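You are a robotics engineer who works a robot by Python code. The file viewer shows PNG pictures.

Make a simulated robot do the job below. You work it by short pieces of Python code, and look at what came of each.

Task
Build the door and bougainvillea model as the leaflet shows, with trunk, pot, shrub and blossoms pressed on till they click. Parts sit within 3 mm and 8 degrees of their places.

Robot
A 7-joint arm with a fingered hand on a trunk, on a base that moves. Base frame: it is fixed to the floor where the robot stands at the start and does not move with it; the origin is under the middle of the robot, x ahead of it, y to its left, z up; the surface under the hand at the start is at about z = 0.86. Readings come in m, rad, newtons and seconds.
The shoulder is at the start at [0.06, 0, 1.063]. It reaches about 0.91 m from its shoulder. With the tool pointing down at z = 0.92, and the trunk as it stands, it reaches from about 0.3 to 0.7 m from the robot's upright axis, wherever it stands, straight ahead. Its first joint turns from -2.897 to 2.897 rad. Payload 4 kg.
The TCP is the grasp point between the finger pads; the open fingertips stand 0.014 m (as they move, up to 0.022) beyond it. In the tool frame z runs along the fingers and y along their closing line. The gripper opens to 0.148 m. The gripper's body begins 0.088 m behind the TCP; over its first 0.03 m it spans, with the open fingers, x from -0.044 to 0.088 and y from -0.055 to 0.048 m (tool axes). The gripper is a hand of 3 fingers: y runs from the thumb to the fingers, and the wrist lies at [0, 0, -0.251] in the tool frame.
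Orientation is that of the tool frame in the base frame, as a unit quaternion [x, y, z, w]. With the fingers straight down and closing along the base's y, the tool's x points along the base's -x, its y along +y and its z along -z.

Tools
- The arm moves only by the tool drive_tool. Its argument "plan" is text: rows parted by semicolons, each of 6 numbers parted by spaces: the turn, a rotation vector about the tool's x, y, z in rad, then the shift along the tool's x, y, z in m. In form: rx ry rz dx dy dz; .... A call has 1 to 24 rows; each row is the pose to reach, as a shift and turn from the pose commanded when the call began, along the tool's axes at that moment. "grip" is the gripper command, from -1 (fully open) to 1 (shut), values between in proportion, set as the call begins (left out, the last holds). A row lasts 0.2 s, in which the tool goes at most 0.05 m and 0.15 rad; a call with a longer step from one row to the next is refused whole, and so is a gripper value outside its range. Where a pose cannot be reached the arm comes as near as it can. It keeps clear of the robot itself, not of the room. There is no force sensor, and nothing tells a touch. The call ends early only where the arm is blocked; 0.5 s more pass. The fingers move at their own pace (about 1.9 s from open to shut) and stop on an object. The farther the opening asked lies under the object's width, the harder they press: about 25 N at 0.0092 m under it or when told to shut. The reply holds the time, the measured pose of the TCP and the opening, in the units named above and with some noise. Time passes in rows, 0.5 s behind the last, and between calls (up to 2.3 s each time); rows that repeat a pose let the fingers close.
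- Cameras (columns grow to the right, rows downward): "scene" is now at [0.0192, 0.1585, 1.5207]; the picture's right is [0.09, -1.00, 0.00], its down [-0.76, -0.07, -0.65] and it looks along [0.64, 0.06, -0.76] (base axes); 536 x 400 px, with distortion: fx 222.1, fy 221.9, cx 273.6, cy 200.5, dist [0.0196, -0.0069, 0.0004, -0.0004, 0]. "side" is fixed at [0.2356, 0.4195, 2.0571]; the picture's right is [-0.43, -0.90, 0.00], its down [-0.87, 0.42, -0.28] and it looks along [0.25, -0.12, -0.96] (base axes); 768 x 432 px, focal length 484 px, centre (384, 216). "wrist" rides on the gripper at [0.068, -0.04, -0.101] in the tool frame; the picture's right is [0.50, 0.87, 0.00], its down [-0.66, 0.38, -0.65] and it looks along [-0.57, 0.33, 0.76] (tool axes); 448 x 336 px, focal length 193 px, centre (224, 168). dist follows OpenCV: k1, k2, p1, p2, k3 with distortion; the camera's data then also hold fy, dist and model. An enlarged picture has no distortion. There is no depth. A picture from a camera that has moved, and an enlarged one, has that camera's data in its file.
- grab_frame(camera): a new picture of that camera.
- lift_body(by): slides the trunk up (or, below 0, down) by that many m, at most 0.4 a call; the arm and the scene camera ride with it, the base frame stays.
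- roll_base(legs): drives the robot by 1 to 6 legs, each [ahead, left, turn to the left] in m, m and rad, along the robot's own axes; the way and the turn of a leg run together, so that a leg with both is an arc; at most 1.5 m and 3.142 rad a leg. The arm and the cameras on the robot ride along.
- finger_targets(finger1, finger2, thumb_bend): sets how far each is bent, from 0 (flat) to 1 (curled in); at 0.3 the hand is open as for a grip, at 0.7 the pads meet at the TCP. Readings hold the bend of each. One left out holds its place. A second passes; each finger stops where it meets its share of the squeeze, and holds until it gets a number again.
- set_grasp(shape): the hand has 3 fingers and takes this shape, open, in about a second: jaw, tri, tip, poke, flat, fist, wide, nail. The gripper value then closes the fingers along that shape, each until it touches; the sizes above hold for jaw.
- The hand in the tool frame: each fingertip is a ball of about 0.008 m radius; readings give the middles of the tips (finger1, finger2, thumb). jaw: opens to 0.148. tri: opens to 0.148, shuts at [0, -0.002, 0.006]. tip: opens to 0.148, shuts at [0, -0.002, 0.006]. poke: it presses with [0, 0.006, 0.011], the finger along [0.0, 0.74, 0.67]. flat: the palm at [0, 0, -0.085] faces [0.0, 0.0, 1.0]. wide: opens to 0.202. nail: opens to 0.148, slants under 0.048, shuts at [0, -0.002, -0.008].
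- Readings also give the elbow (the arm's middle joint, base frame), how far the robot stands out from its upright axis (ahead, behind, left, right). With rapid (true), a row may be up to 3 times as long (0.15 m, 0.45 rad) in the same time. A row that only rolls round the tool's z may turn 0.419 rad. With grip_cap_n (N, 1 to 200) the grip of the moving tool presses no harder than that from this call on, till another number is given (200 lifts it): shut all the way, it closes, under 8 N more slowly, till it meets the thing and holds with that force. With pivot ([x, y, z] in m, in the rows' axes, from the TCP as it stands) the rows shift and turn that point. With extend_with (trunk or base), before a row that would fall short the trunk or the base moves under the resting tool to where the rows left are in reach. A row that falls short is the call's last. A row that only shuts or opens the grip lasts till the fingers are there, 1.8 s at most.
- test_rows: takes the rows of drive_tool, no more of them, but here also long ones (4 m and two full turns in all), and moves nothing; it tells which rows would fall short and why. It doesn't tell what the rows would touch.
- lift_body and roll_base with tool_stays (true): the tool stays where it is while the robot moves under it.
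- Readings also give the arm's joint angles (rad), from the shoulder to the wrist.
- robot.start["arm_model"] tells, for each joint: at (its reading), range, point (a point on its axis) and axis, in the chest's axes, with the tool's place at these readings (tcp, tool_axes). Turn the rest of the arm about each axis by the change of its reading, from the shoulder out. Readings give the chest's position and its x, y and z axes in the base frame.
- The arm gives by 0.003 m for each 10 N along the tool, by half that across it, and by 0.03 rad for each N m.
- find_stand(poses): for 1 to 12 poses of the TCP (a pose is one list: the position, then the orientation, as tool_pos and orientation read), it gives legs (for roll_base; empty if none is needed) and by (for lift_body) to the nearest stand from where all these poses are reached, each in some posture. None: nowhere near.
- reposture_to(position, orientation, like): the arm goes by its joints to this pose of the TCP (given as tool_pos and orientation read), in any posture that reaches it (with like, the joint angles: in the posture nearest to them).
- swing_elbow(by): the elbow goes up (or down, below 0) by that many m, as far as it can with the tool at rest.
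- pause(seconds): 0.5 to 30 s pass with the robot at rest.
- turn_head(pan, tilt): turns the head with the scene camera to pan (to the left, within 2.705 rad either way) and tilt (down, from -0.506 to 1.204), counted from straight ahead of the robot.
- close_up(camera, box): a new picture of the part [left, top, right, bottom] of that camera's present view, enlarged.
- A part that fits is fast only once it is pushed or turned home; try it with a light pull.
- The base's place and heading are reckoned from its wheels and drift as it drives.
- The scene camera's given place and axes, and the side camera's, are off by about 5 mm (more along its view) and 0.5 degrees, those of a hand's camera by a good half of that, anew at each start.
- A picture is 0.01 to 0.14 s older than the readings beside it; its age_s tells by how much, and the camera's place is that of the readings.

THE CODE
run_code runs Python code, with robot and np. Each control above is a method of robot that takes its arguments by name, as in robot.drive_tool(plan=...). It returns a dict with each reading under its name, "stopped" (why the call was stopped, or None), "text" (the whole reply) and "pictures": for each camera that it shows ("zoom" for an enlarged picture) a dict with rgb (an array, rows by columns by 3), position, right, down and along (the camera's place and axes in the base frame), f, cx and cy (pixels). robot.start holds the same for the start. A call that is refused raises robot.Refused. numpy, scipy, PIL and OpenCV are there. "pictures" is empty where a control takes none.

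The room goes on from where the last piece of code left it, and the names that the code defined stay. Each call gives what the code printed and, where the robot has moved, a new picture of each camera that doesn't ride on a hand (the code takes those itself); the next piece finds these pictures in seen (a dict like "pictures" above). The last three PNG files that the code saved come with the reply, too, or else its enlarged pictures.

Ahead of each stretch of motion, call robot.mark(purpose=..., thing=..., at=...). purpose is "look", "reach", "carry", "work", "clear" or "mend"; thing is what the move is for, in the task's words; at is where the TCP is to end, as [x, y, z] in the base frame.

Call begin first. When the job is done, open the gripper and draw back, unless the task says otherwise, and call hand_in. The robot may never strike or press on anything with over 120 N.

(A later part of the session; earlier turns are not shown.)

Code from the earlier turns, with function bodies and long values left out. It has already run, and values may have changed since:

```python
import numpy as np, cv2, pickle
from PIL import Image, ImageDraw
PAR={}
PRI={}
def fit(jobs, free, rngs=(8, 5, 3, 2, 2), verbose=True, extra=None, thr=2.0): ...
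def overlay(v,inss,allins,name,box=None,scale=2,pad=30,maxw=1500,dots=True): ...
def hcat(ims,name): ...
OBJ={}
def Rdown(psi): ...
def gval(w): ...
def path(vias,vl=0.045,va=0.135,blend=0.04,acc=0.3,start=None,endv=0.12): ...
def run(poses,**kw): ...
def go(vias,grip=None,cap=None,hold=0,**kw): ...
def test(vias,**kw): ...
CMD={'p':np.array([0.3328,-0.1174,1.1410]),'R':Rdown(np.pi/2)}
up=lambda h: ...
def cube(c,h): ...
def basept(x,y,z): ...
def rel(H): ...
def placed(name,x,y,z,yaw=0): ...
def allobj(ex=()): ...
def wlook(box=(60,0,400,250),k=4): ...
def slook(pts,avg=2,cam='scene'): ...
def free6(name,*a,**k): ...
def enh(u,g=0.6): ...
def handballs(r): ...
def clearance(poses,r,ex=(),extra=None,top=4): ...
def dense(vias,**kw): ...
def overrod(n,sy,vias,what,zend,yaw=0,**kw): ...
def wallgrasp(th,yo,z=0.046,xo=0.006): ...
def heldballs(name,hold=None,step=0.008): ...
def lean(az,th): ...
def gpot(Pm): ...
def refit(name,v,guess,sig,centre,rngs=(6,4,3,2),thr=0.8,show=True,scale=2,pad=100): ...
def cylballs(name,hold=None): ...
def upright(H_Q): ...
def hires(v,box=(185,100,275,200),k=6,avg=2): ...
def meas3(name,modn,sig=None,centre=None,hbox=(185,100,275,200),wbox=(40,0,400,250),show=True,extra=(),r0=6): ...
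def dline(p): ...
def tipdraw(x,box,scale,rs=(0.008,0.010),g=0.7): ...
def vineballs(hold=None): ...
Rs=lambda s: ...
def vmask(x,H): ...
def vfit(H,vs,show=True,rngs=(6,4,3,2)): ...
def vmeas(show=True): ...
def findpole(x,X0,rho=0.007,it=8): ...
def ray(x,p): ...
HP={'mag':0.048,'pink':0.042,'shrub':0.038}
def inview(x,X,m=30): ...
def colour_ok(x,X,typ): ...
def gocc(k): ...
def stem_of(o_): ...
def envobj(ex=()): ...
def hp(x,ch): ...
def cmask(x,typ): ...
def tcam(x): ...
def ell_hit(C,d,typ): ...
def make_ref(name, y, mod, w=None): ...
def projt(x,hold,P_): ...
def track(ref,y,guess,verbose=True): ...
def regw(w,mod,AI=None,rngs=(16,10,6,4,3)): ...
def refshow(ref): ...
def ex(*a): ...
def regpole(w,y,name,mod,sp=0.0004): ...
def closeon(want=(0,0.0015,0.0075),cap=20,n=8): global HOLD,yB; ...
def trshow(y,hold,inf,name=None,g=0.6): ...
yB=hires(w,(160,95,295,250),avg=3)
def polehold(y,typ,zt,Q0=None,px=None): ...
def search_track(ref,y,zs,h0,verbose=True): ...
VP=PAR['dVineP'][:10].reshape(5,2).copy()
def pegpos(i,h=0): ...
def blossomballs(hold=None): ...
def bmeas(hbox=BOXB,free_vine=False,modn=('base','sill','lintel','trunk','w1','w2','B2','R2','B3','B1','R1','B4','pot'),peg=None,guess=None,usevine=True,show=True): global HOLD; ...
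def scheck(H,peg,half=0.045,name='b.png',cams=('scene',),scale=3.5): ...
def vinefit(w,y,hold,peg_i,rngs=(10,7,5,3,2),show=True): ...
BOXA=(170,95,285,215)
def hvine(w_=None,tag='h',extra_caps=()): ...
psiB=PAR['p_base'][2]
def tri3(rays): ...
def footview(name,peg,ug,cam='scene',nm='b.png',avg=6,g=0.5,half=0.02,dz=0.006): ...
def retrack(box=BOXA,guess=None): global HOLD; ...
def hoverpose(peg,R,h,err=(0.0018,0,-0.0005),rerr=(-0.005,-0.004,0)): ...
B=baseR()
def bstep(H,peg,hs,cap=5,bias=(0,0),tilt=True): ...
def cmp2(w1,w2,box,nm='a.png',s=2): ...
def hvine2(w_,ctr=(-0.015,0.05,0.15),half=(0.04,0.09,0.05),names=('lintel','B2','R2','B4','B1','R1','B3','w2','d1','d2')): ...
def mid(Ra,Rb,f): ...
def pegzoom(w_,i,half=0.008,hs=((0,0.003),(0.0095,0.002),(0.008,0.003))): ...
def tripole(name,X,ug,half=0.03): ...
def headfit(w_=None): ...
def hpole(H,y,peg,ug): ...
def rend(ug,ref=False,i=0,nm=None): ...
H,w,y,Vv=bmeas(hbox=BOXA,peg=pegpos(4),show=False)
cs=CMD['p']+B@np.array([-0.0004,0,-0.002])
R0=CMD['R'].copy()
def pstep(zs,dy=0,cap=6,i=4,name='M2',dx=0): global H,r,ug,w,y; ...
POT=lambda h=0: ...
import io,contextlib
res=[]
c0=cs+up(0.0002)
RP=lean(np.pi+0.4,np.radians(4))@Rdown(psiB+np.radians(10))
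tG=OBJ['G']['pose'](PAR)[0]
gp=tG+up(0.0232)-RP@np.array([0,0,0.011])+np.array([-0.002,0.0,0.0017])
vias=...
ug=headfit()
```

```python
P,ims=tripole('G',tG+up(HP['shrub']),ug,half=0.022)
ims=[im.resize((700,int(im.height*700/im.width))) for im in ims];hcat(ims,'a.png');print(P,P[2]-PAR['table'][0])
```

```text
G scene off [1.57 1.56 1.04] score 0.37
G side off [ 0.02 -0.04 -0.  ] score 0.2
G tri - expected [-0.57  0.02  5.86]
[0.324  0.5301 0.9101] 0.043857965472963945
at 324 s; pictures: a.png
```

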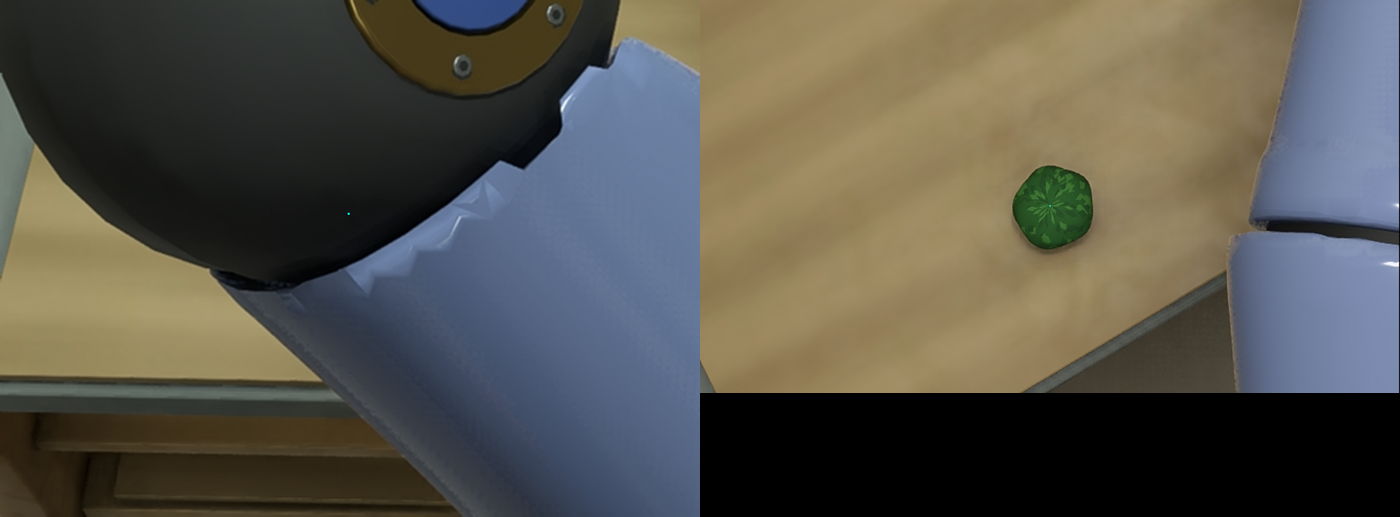

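```python
HP['shrub']=0.0391;HP['pink']=0.0429
robot.mark(purpose="reach",thing="shrub",at=[float(v) for v in gp])
r=go(vias,grip=gval(0.057))
w=wlook((40,0,400,260),k=4); yA=hires(w,BOXA,avg=3)
regpole(w,yA,'G',envobj()); REF=make_ref('G',yA,None); HOLD=REF['hold']
print(np.round(HOLD[0]*1e3,2),np.round((HOLD[0]+HOLD[1]@up(0.0232))*1e3,2),len(REF['P']))
hcat([overlay(dict(w,rgb=enh(w,0.7)),envobj()+[OBJ['G']],allobj(),None,box=[0,0,1440,1040],scale=0.75,maxw=1200),overlay(dict(yA,rgb=enh(yA,0.7),caps=[]),[OBJ['G']],[OBJ['G']],None,box=[0,0,690,720],scale=1,maxw=1200)],'a.png')
```

```text
t 327.8 pos [0.3245 0.5306 0.8979] err mm [ 2.6  0.9 -4.2] mrad [-7.  -4.4 -2. ] w 0.0586 r [36.4 37.8 36.9] tz [6.5 6.2 5.4] stop None
pole only [ 0.9  -0.24 -0.17  0.02  0.02  0.  ] prior [ 0.37  0.39 -0.51]
W292/base 10/10 med0.13
with edges [ 0.96 -0.25 -0.32  0.52  0.37  0.15] [0.49 0.48 0.41 1.37 1.71 1.78]
tool-cmd [ 2.86 -0.16 -3.47]
pole score 0.16 off [-0.24  0.3   0.  ]
[ 0.85 -2.61 32.3 ] [ 0.83 -0.88  9.16] 143
at 328 s; pictures: scene, side, a.png
```

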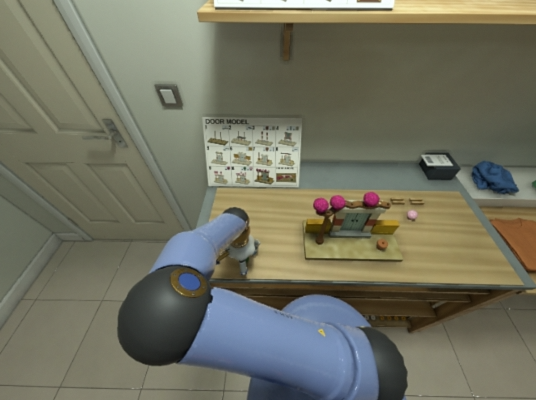

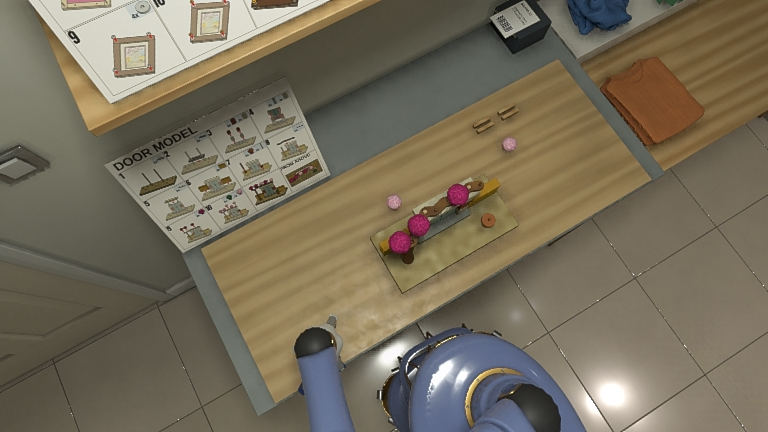

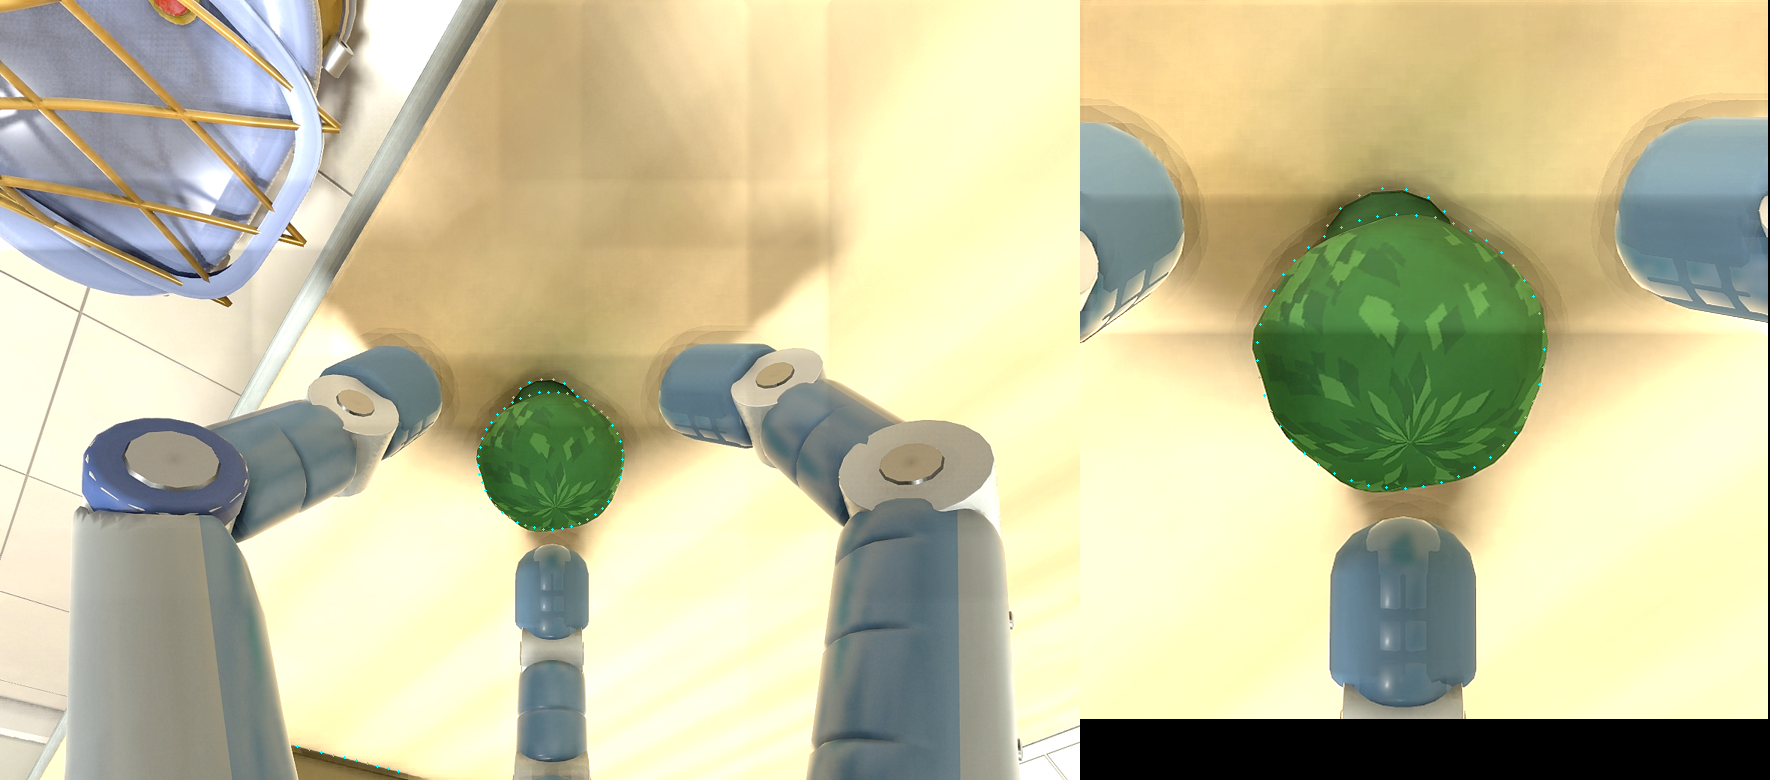

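```python
inf=closeon(want=(0.0003,0.0,0.0112),cap=5,n=6)
trshow(yB,HOLD,inf).save('a.png')
# the model in free view: where is the vine now?
u_=slook(cube(basept(-0.02,0.02,0.12),(0.07,0.17,0.12)),avg=3)
fit([(u_,envobj(['vine']),allobj())],[u_['own']],rngs=(4,3,2),verbose=False)
us=slook(cube(basept(-0.02,0.02,0.12),(0.07,0.17,0.12)),cam='side',avg=3)
def vinenow(tag):
    Vv=free6('vine',*OBJ['vine']['pose'](PAR),tag=tag);AI=allobj(['vine','vinesolid'])+[Vv];PRI[Vv['key']][1][:]=[0.002,0.002,0.001,0.01,0.005,0.002]
    SD=fit([(u_,[Vv],AI),(us,[Vv],AI)],[Vv['key']],rngs=(5,4,3,2));print(*rel(Vv),np.round(SD[Vv['key']]*1e3,2))
    tv,Qv=Vv['pose'](PAR)
    for i in range(5): print(i,np.round(B.T@(tv+Qv@np.r_[VP[i],0.0099]-pegpos(i))*1e3,2))
    return Vv
Vv=vinenow('_chk3')
for n,i in(('M3',1),('M1',3),('M2',4)): tripole(n,pegpos(i)+up(HP['mag']),u_)
overlay(dict(u_,rgb=enh(u_,0.8)),envobj(),allobj(),'b.png',scale=2.4,maxw=1800)
```

```text
t 329.5 pos [0.3234 0.5301 0.9001] err mm [ 2.6  0.1 -4. ] mrad [-8.2 -6.  -2.1] w 0.0308 r [22.6 23.1 22.7] tz [5.6 5.1 6.4] stop None
track 132 / 143 med 0.15 foot [-0.35 -1.98 33.87] centre [-0.27 -0.27 10.7 ] axis [ 0.003  0.074 -0.997]
SC296/vine 137/148 med0.32; SI297/vine 126/134 med0.22
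[  0.29  -0.45 165.07] [ 1.8  0.7 -2.1] [0.08 0.08 0.17 0.85 1.79 1.93]
0 [-0.44  0.19  0.09]
1 [-0.1   0.21  0.08]
2 [0.2  0.21 0.07]
3 [0.5  0.3  0.07]
4 [0.79 0.36 0.07]
M3 scene off [ 0.32  0.86 -0.14] score 0.34
M3 side off [ 0.54  0.79 -0.11] score 0.17
M3 tri - expected [ 0.62  0.69 -0.46]
M1 scene off [0.39 0.19 0.3 ] score 0.28
M1 side off [1.24 0.37 0.2 ] score 0.17
M1 tri - expected [ 1.44 -0.   -0.87]
M2 scene off [1.14 1.63 0.65] score 0.29
M2 side off [1.48 0.67 0.2 ] score 0.16
M2 tri - expected [1.51 1.1  0.21]
at 329 s; pictures: scene, side, a.png, b.png
```

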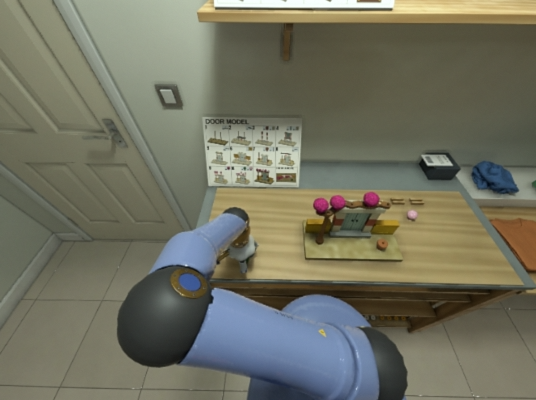

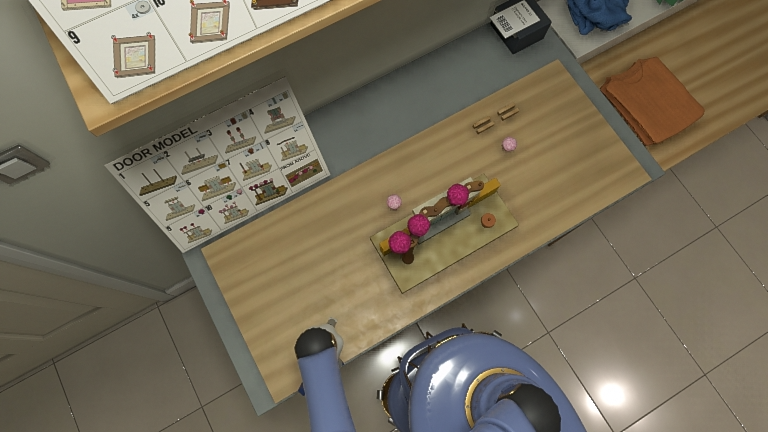

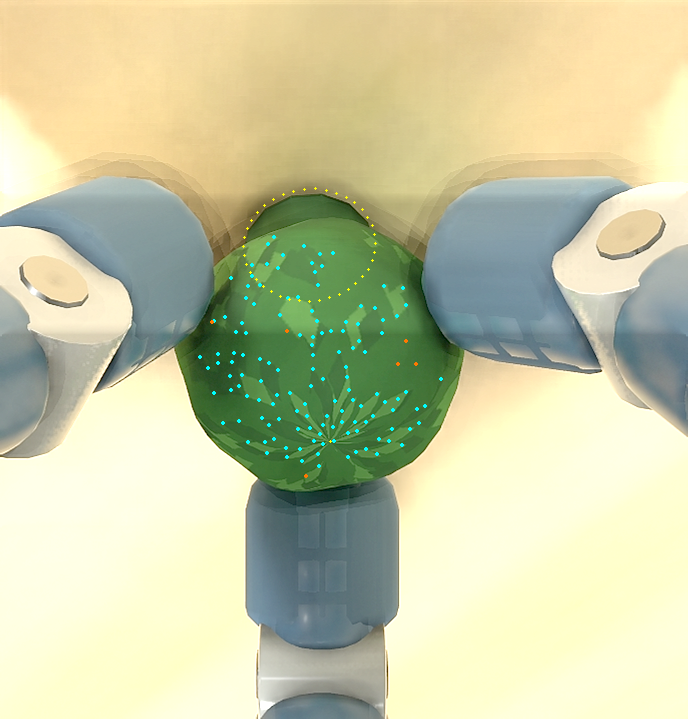

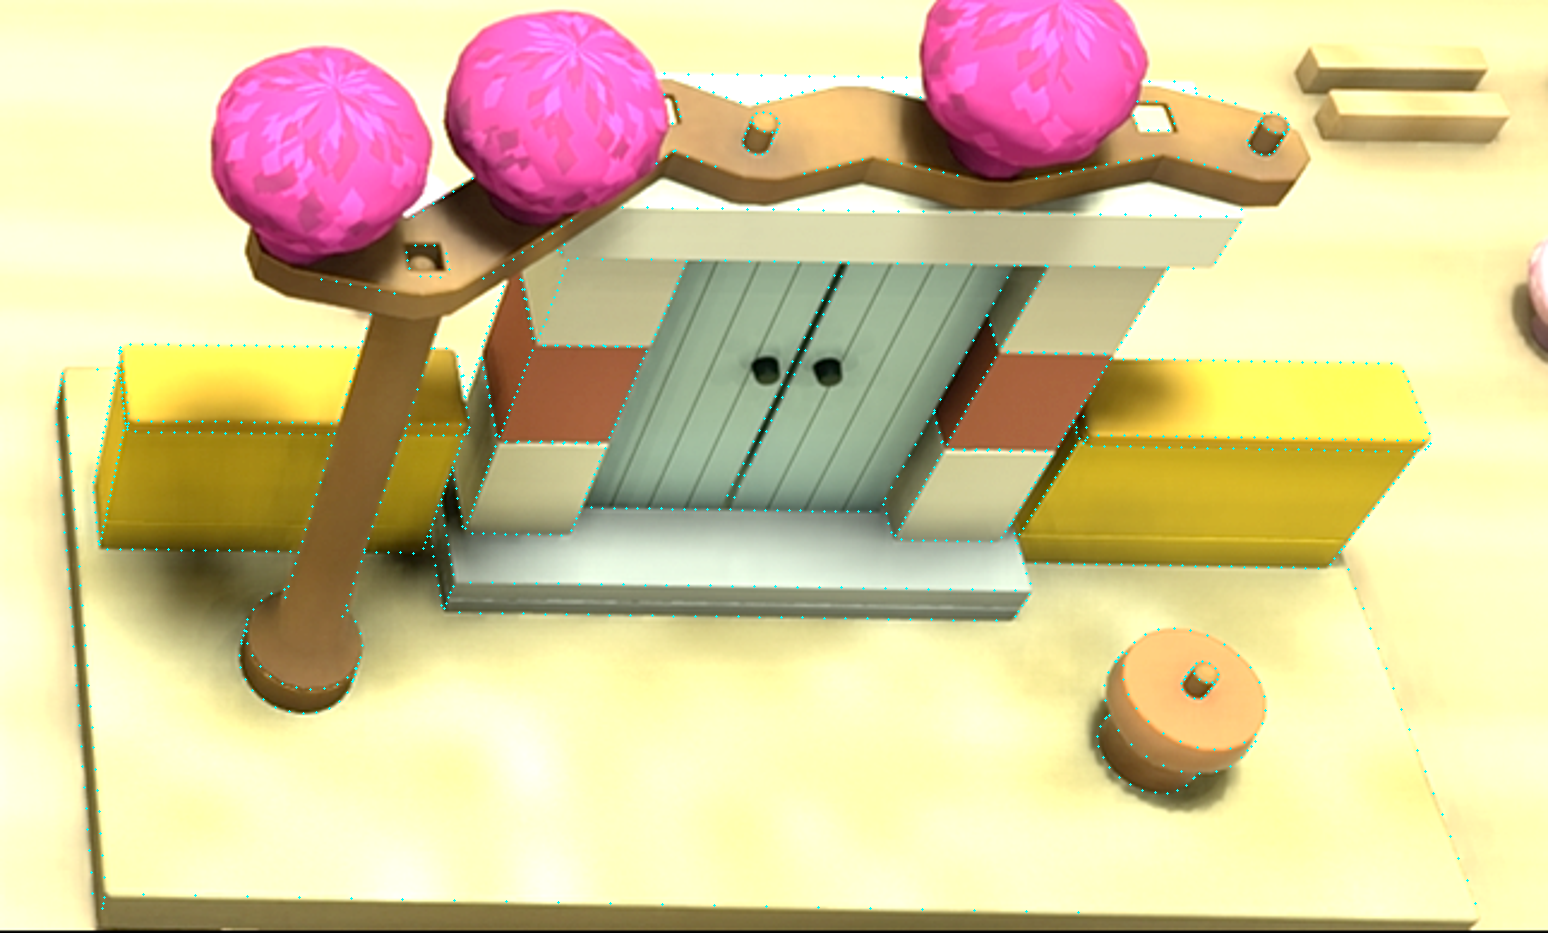

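```python
PAR['m_vine'][:]=[0.0003,-0.0004,0.165,-0.002,0.0015,0.0];PRI['m_vine'][0][:]=PAR['m_vine']
placed('M1',VP[3][0]+0.0008,VP[3][1]-0.0005,0.1751);placed('M2',VP[4][0]+0.0009,VP[4][1]+0.0001,0.1751);placed('M3',VP[1][0]+0.0005,VP[1][1]+0.0002,0.175)
ch,Rh=hoverpose(POT(),CMD['R'],0.0165,err=(0.0018,0.0,-0.0015),rerr=(-0.006,-0.005,0))
c=CMD['p'].copy();R=CMD['R'].copy()
vias=[(c+np.array([0,0,0.012]),R),(c+np.array([-0.003,-0.04,0.075]),R),(np.array([0.322,0.27,0.985]),Rh),(np.array([0.355,0.10,0.99]),Rh),(ch+np.array([-0.006,0.002,0.016]),Rh),(ch,Rh)]
clearance(dense(vias),0.023,ex=('vinesolid','G'),extra=blossomballs(),top=6);print(ch,len(path(vias)));test(vias)
```

```text
clearance mm: [(10.0, 'pot', 69), (22.0, 'vine', 69), (22.1, 'lintel', 69), (27.0, 'B4', 69), (28.4, 'M3', 69), (31.4, 'R1', 69)]
[0.4144 0.0491 0.9719] 16
every row is in reach
fingertips at the last pose, as now bent (base frame): [[0.425, 0.068, 0.967], [0.435, 0.03, 0.968], [0.396, 0.041, 0.964]]
at 329 s; pictures: scene, side
```

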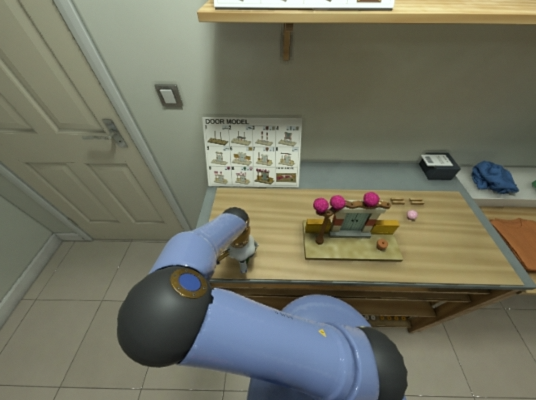

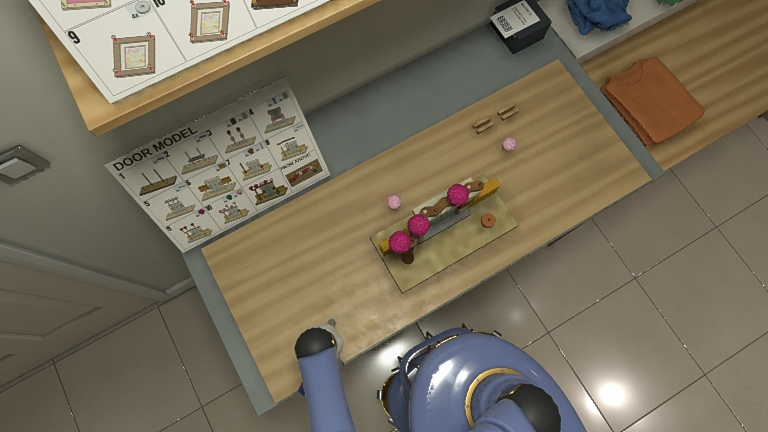

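```python
robot.mark(purpose="carry",thing="shrub",at=[float(v) for v in ch-up(0.0165)])
r=go(vias,grip=1,cap=5)
H,w,y,Vv=bmeas(hbox=BOXA,peg=POT(),usevine=False,modn=('base','sill','lintel','trunk','w1','w2','B2','R2','B3','B1','R1','B4','pot','d1','d2'))
scheck(H,POT())
```

```text
t 333.2 pos [0.4152 0.0475 0.9722] err mm [ 0.8 -1.6  0.3] mrad [-6.2 -1.3  0.9] w 0.0302 r [21.5 23.  21.7] tz [5.2 5.5 5.6] stop None
track 116 / 143 med 0.23 foot [ 0.04 -2.18 33.89] centre [-0.33  0.12 10.78] axis [-0.016  0.099 -0.995]
own [ 0.53 -0.74  0.13  0.5  -1.56 -0.35] sd [0.1  0.04 0.08] tool-cmd [ 0.78 -1.44 -0.46]
foot - peg [-1.38 -1.03 17.51] axis [ 28.1 -13.7 999.5] tips low [35.6 35.3 32.8]
at 333 s; pictures: scene, side, a.png, b.png
```

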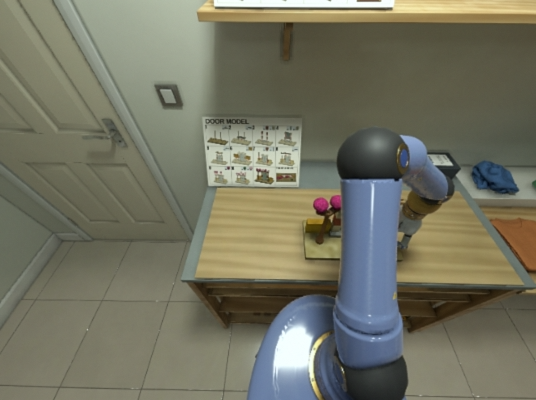

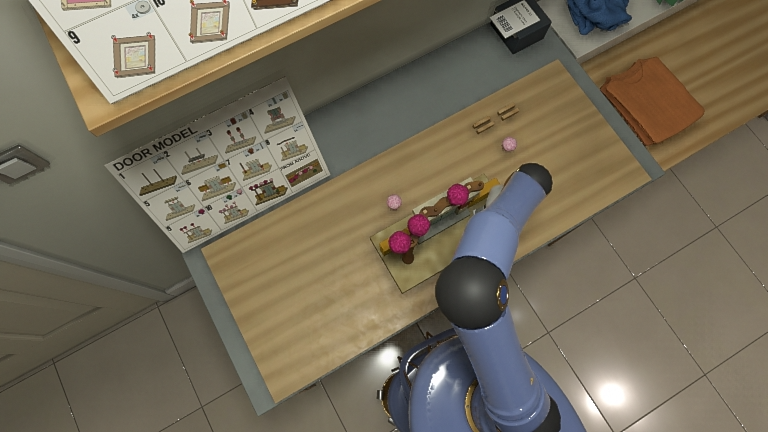

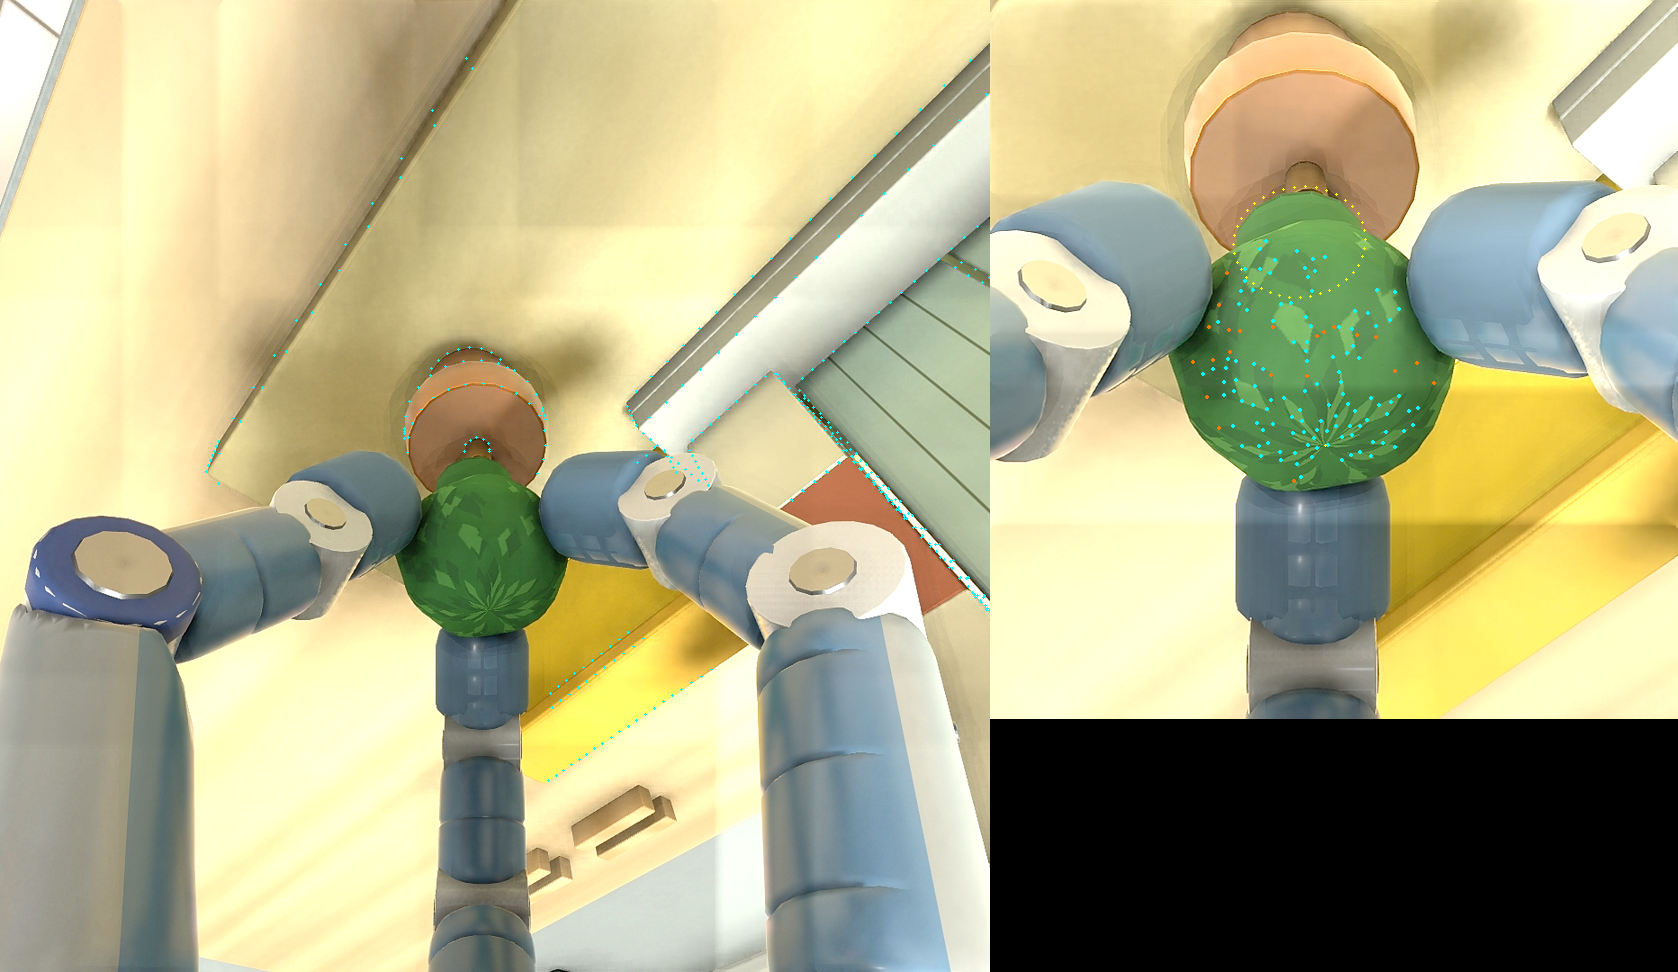

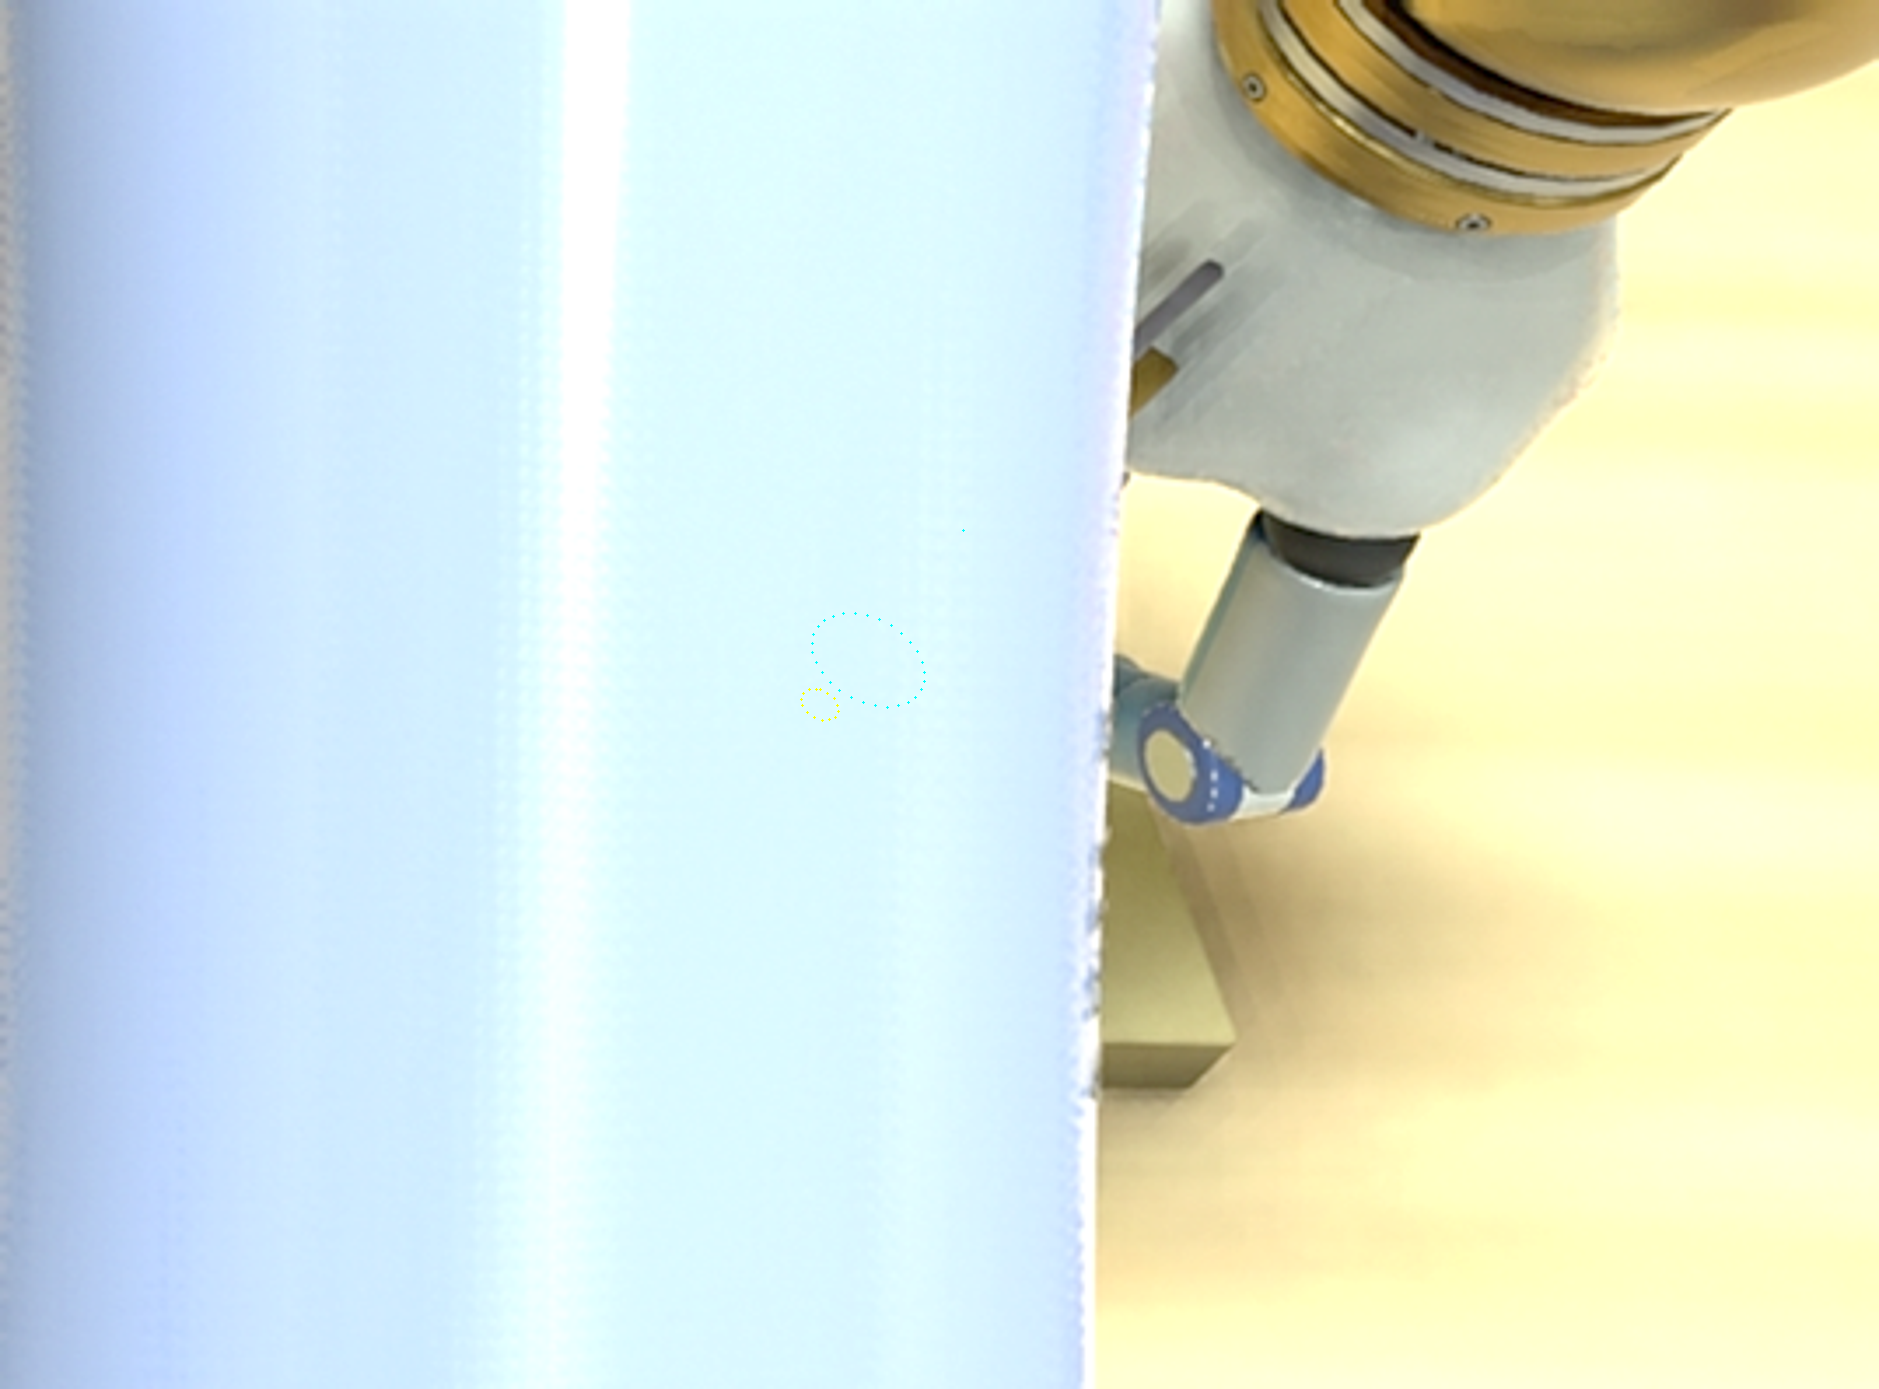

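```python
MP=('base','sill','lintel','trunk','w1','w2','B2','R2','B3','B1','R1','B4','pot','d1','d2')
r=bstep(H,POT(),[0.0145,0.012,0.0102,0.009],bias=(-0.00015,0.0002))
H,w,y,Vv=bmeas(hbox=BOXA,peg=POT(),usevine=False,modn=MP)
```

```text
t 334.3 pos [0.4162 0.0523 0.9638] err mm [1.7 1.5 0.4] mrad [-7.8 -2.4 -1.3] w 0.0301 r [21.1 22.8 21.7] tz [6.2 5.4 5.6] stop None
track 119 / 143 med 0.28 foot [-0.12 -2.32 34.02] centre [-0.31  0.21 10.93] axis [-0.008  0.109 -0.994]
own [-0.13 -0.29  0.07 -0.17 -0.53 -1.56] sd [0.1  0.03 0.08] tool-cmd [ 1.02 -0.5  -0.29]
foot - peg [0.01 0.81 8.99] axis [ 10.   13.2 999.9] tips low [26.1 27.7 23.9]
at 334 s; pictures: scene, side, a.png
```

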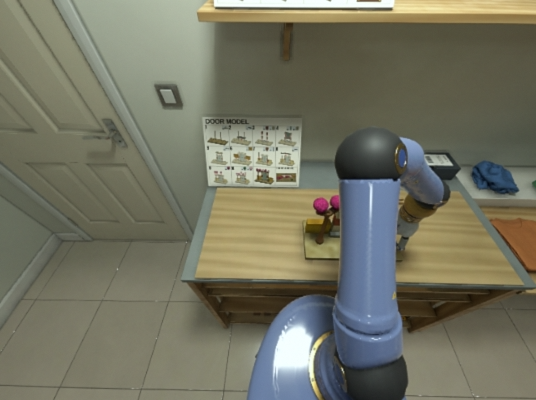

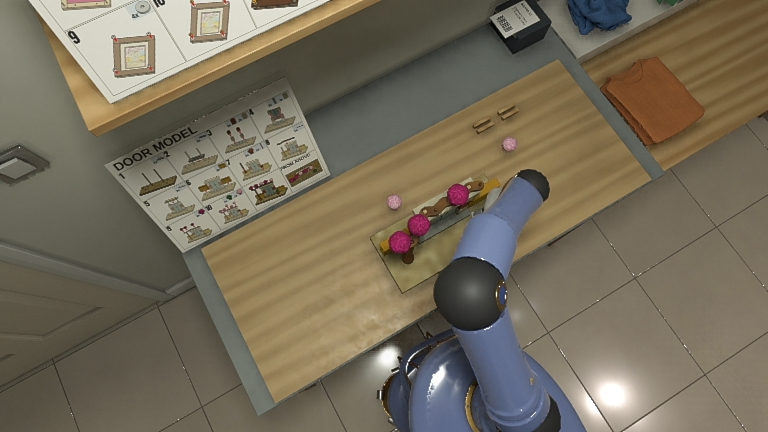

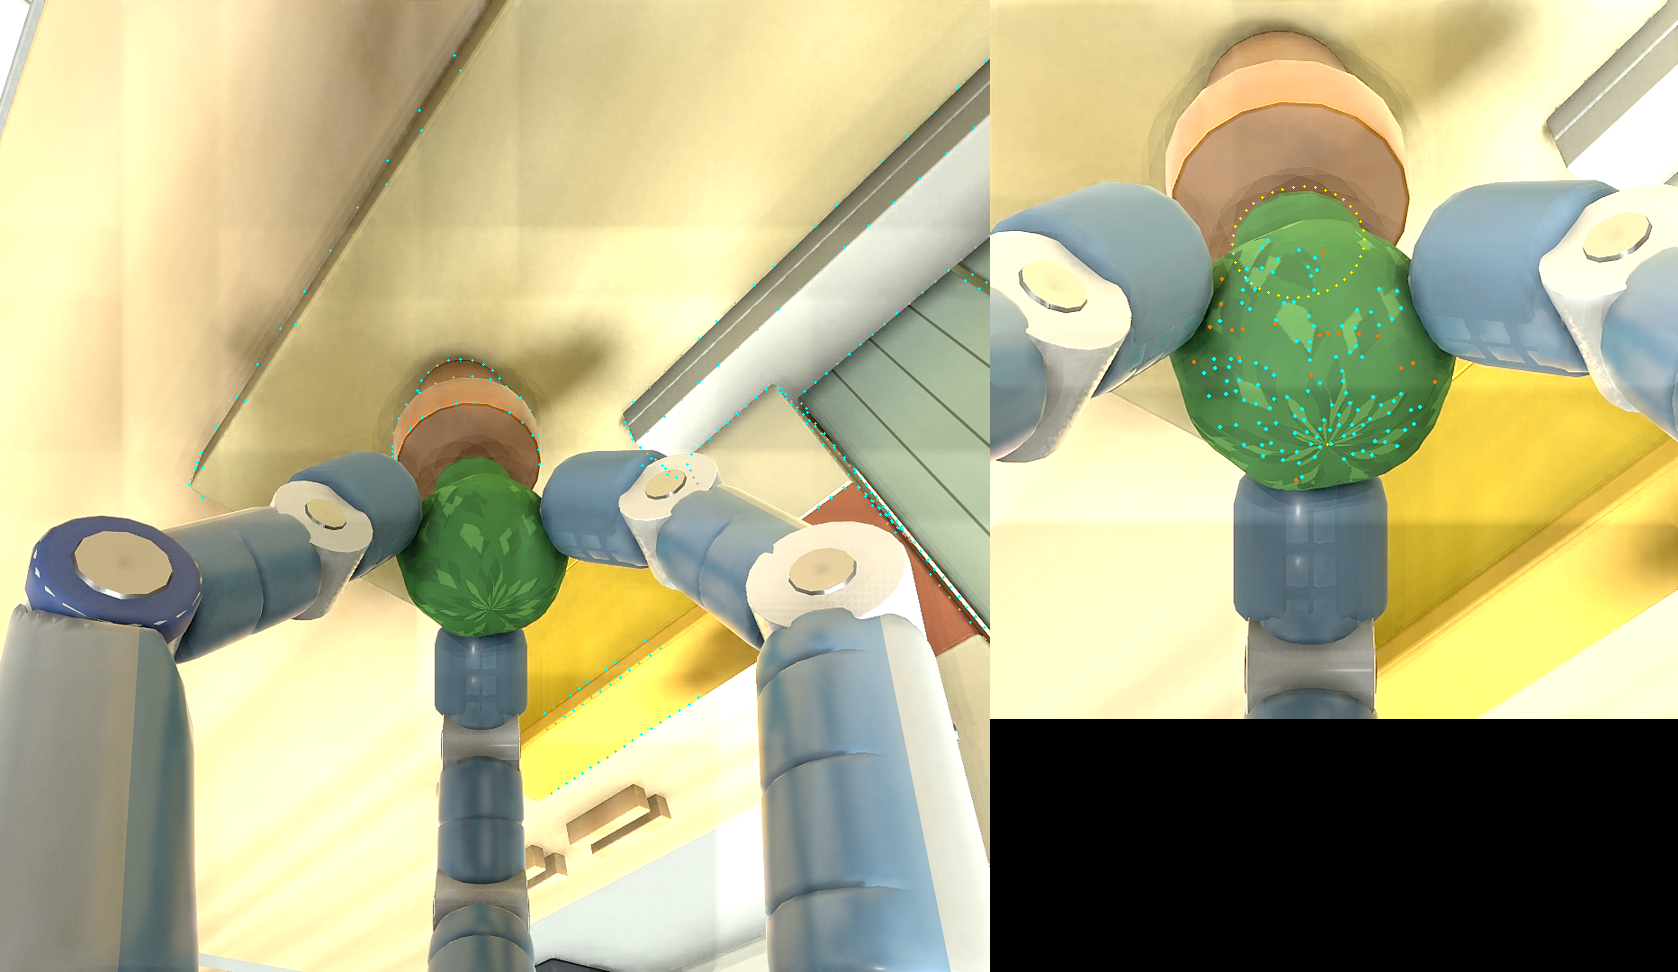

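```python
r=bstep(H,POT(),[0.007,0.0045,0.002,0.0003],bias=(-0.0001,0.0002))
H,w,y,Vv=bmeas(hbox=BOXA,peg=POT(),usevine=False,modn=MP)
```

```text
t 335.6 pos [0.4142 0.0505 0.9543] err mm [ 0.1  0.8 -0.4] mrad [-4.9 -1.3 -3.4] w 0.029 r [21.1 22.8 21.7] tz [6.2 5.4 5.6] stop None
track 120 / 143 med 0.27 foot [-0.19 -2.22 34.01] centre [-0.28  0.35 10.92] axis [-0.004  0.11  -0.994]
own [ 0.57 -0.77 -1.42 -0.12  0.89 -1.18] sd [0.1  0.04 0.08] tool-cmd [ 0.66 -0.31 -0.47]
foot - peg [-0.35  0.51  0.14] axis [   0.9    0.  1000. ] tips low [17.7 18.7 14.8]
at 336 s; pictures: scene, side, a.png
```

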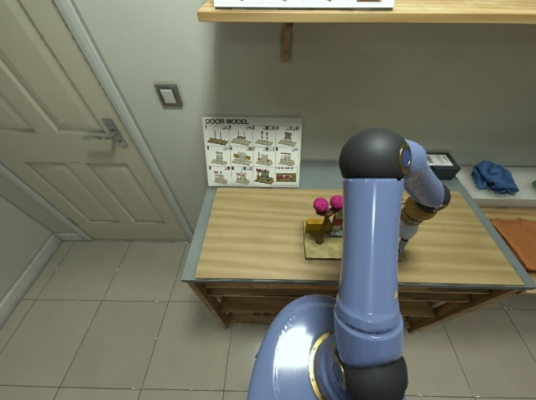

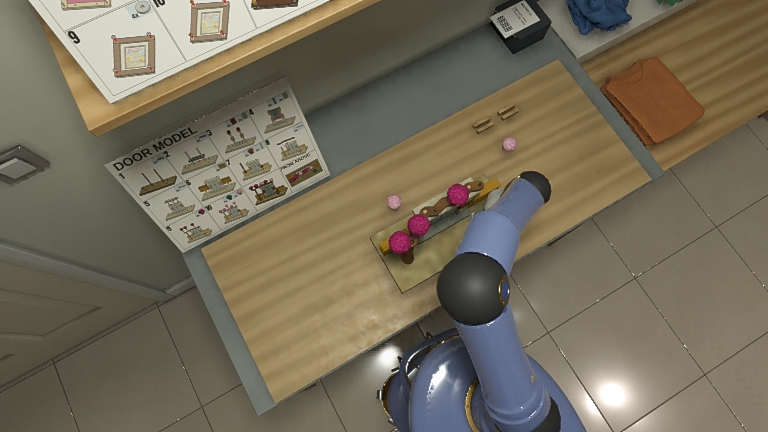

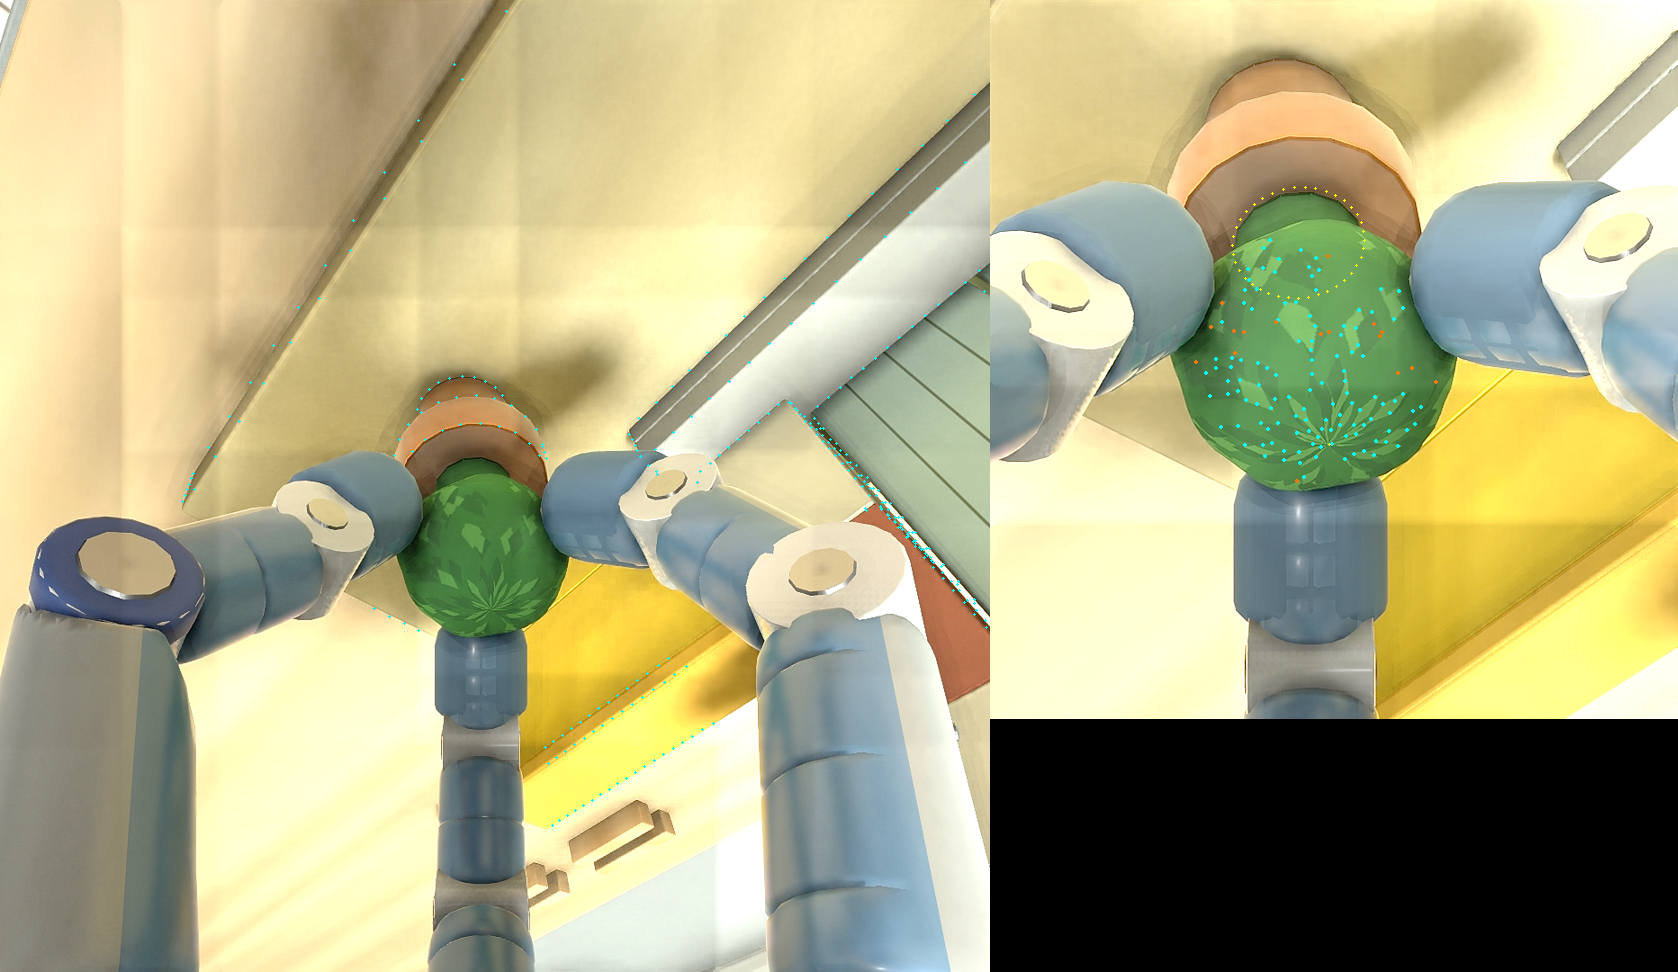

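```python
cs=CMD['p']+B@np.array([0.0002,-0.0002,-0.0002]);R0=CMD['R'].copy()
robot.mark(purpose="work",thing="shrub (press till it clicks)",at=[float(v) for v in cs])
r=run([(cs+up(z),R0) for z in(-0.001,-0.002,-0.0032,-0.0043)],grip=1,grip_cap_n=7)
H,w,y,Vv=bmeas(hbox=BOXA,peg=POT(),usevine=False,modn=MP);wp,yp=w,y
```

```text
t 336.7 pos [0.4152 0.0502 0.9527] err mm [0.8 0.7 2.5] mrad [-6.1 -2.9 -3.5] w 0.0318 r [21.3 22.7 22.1] tz [5.3 5.4 5.2] stop None
track 120 / 143 med 0.25 foot [ 0.06 -2.34 32.41] centre [-0.02  0.28  9.33] axis [-0.004  0.113 -0.994]
own [-0.54 -0.32  0.14  0.83 -0.   -2.34] sd [0.1  0.04 0.08] tool-cmd [ 0.77 -0.2   2.52]
foot - peg [-0.35  0.6   0.21] axis [   2.9    0.8 1000. ] tips low [17.  17.1 13.6]
at 337 s; pictures: scene, side, a.png
```

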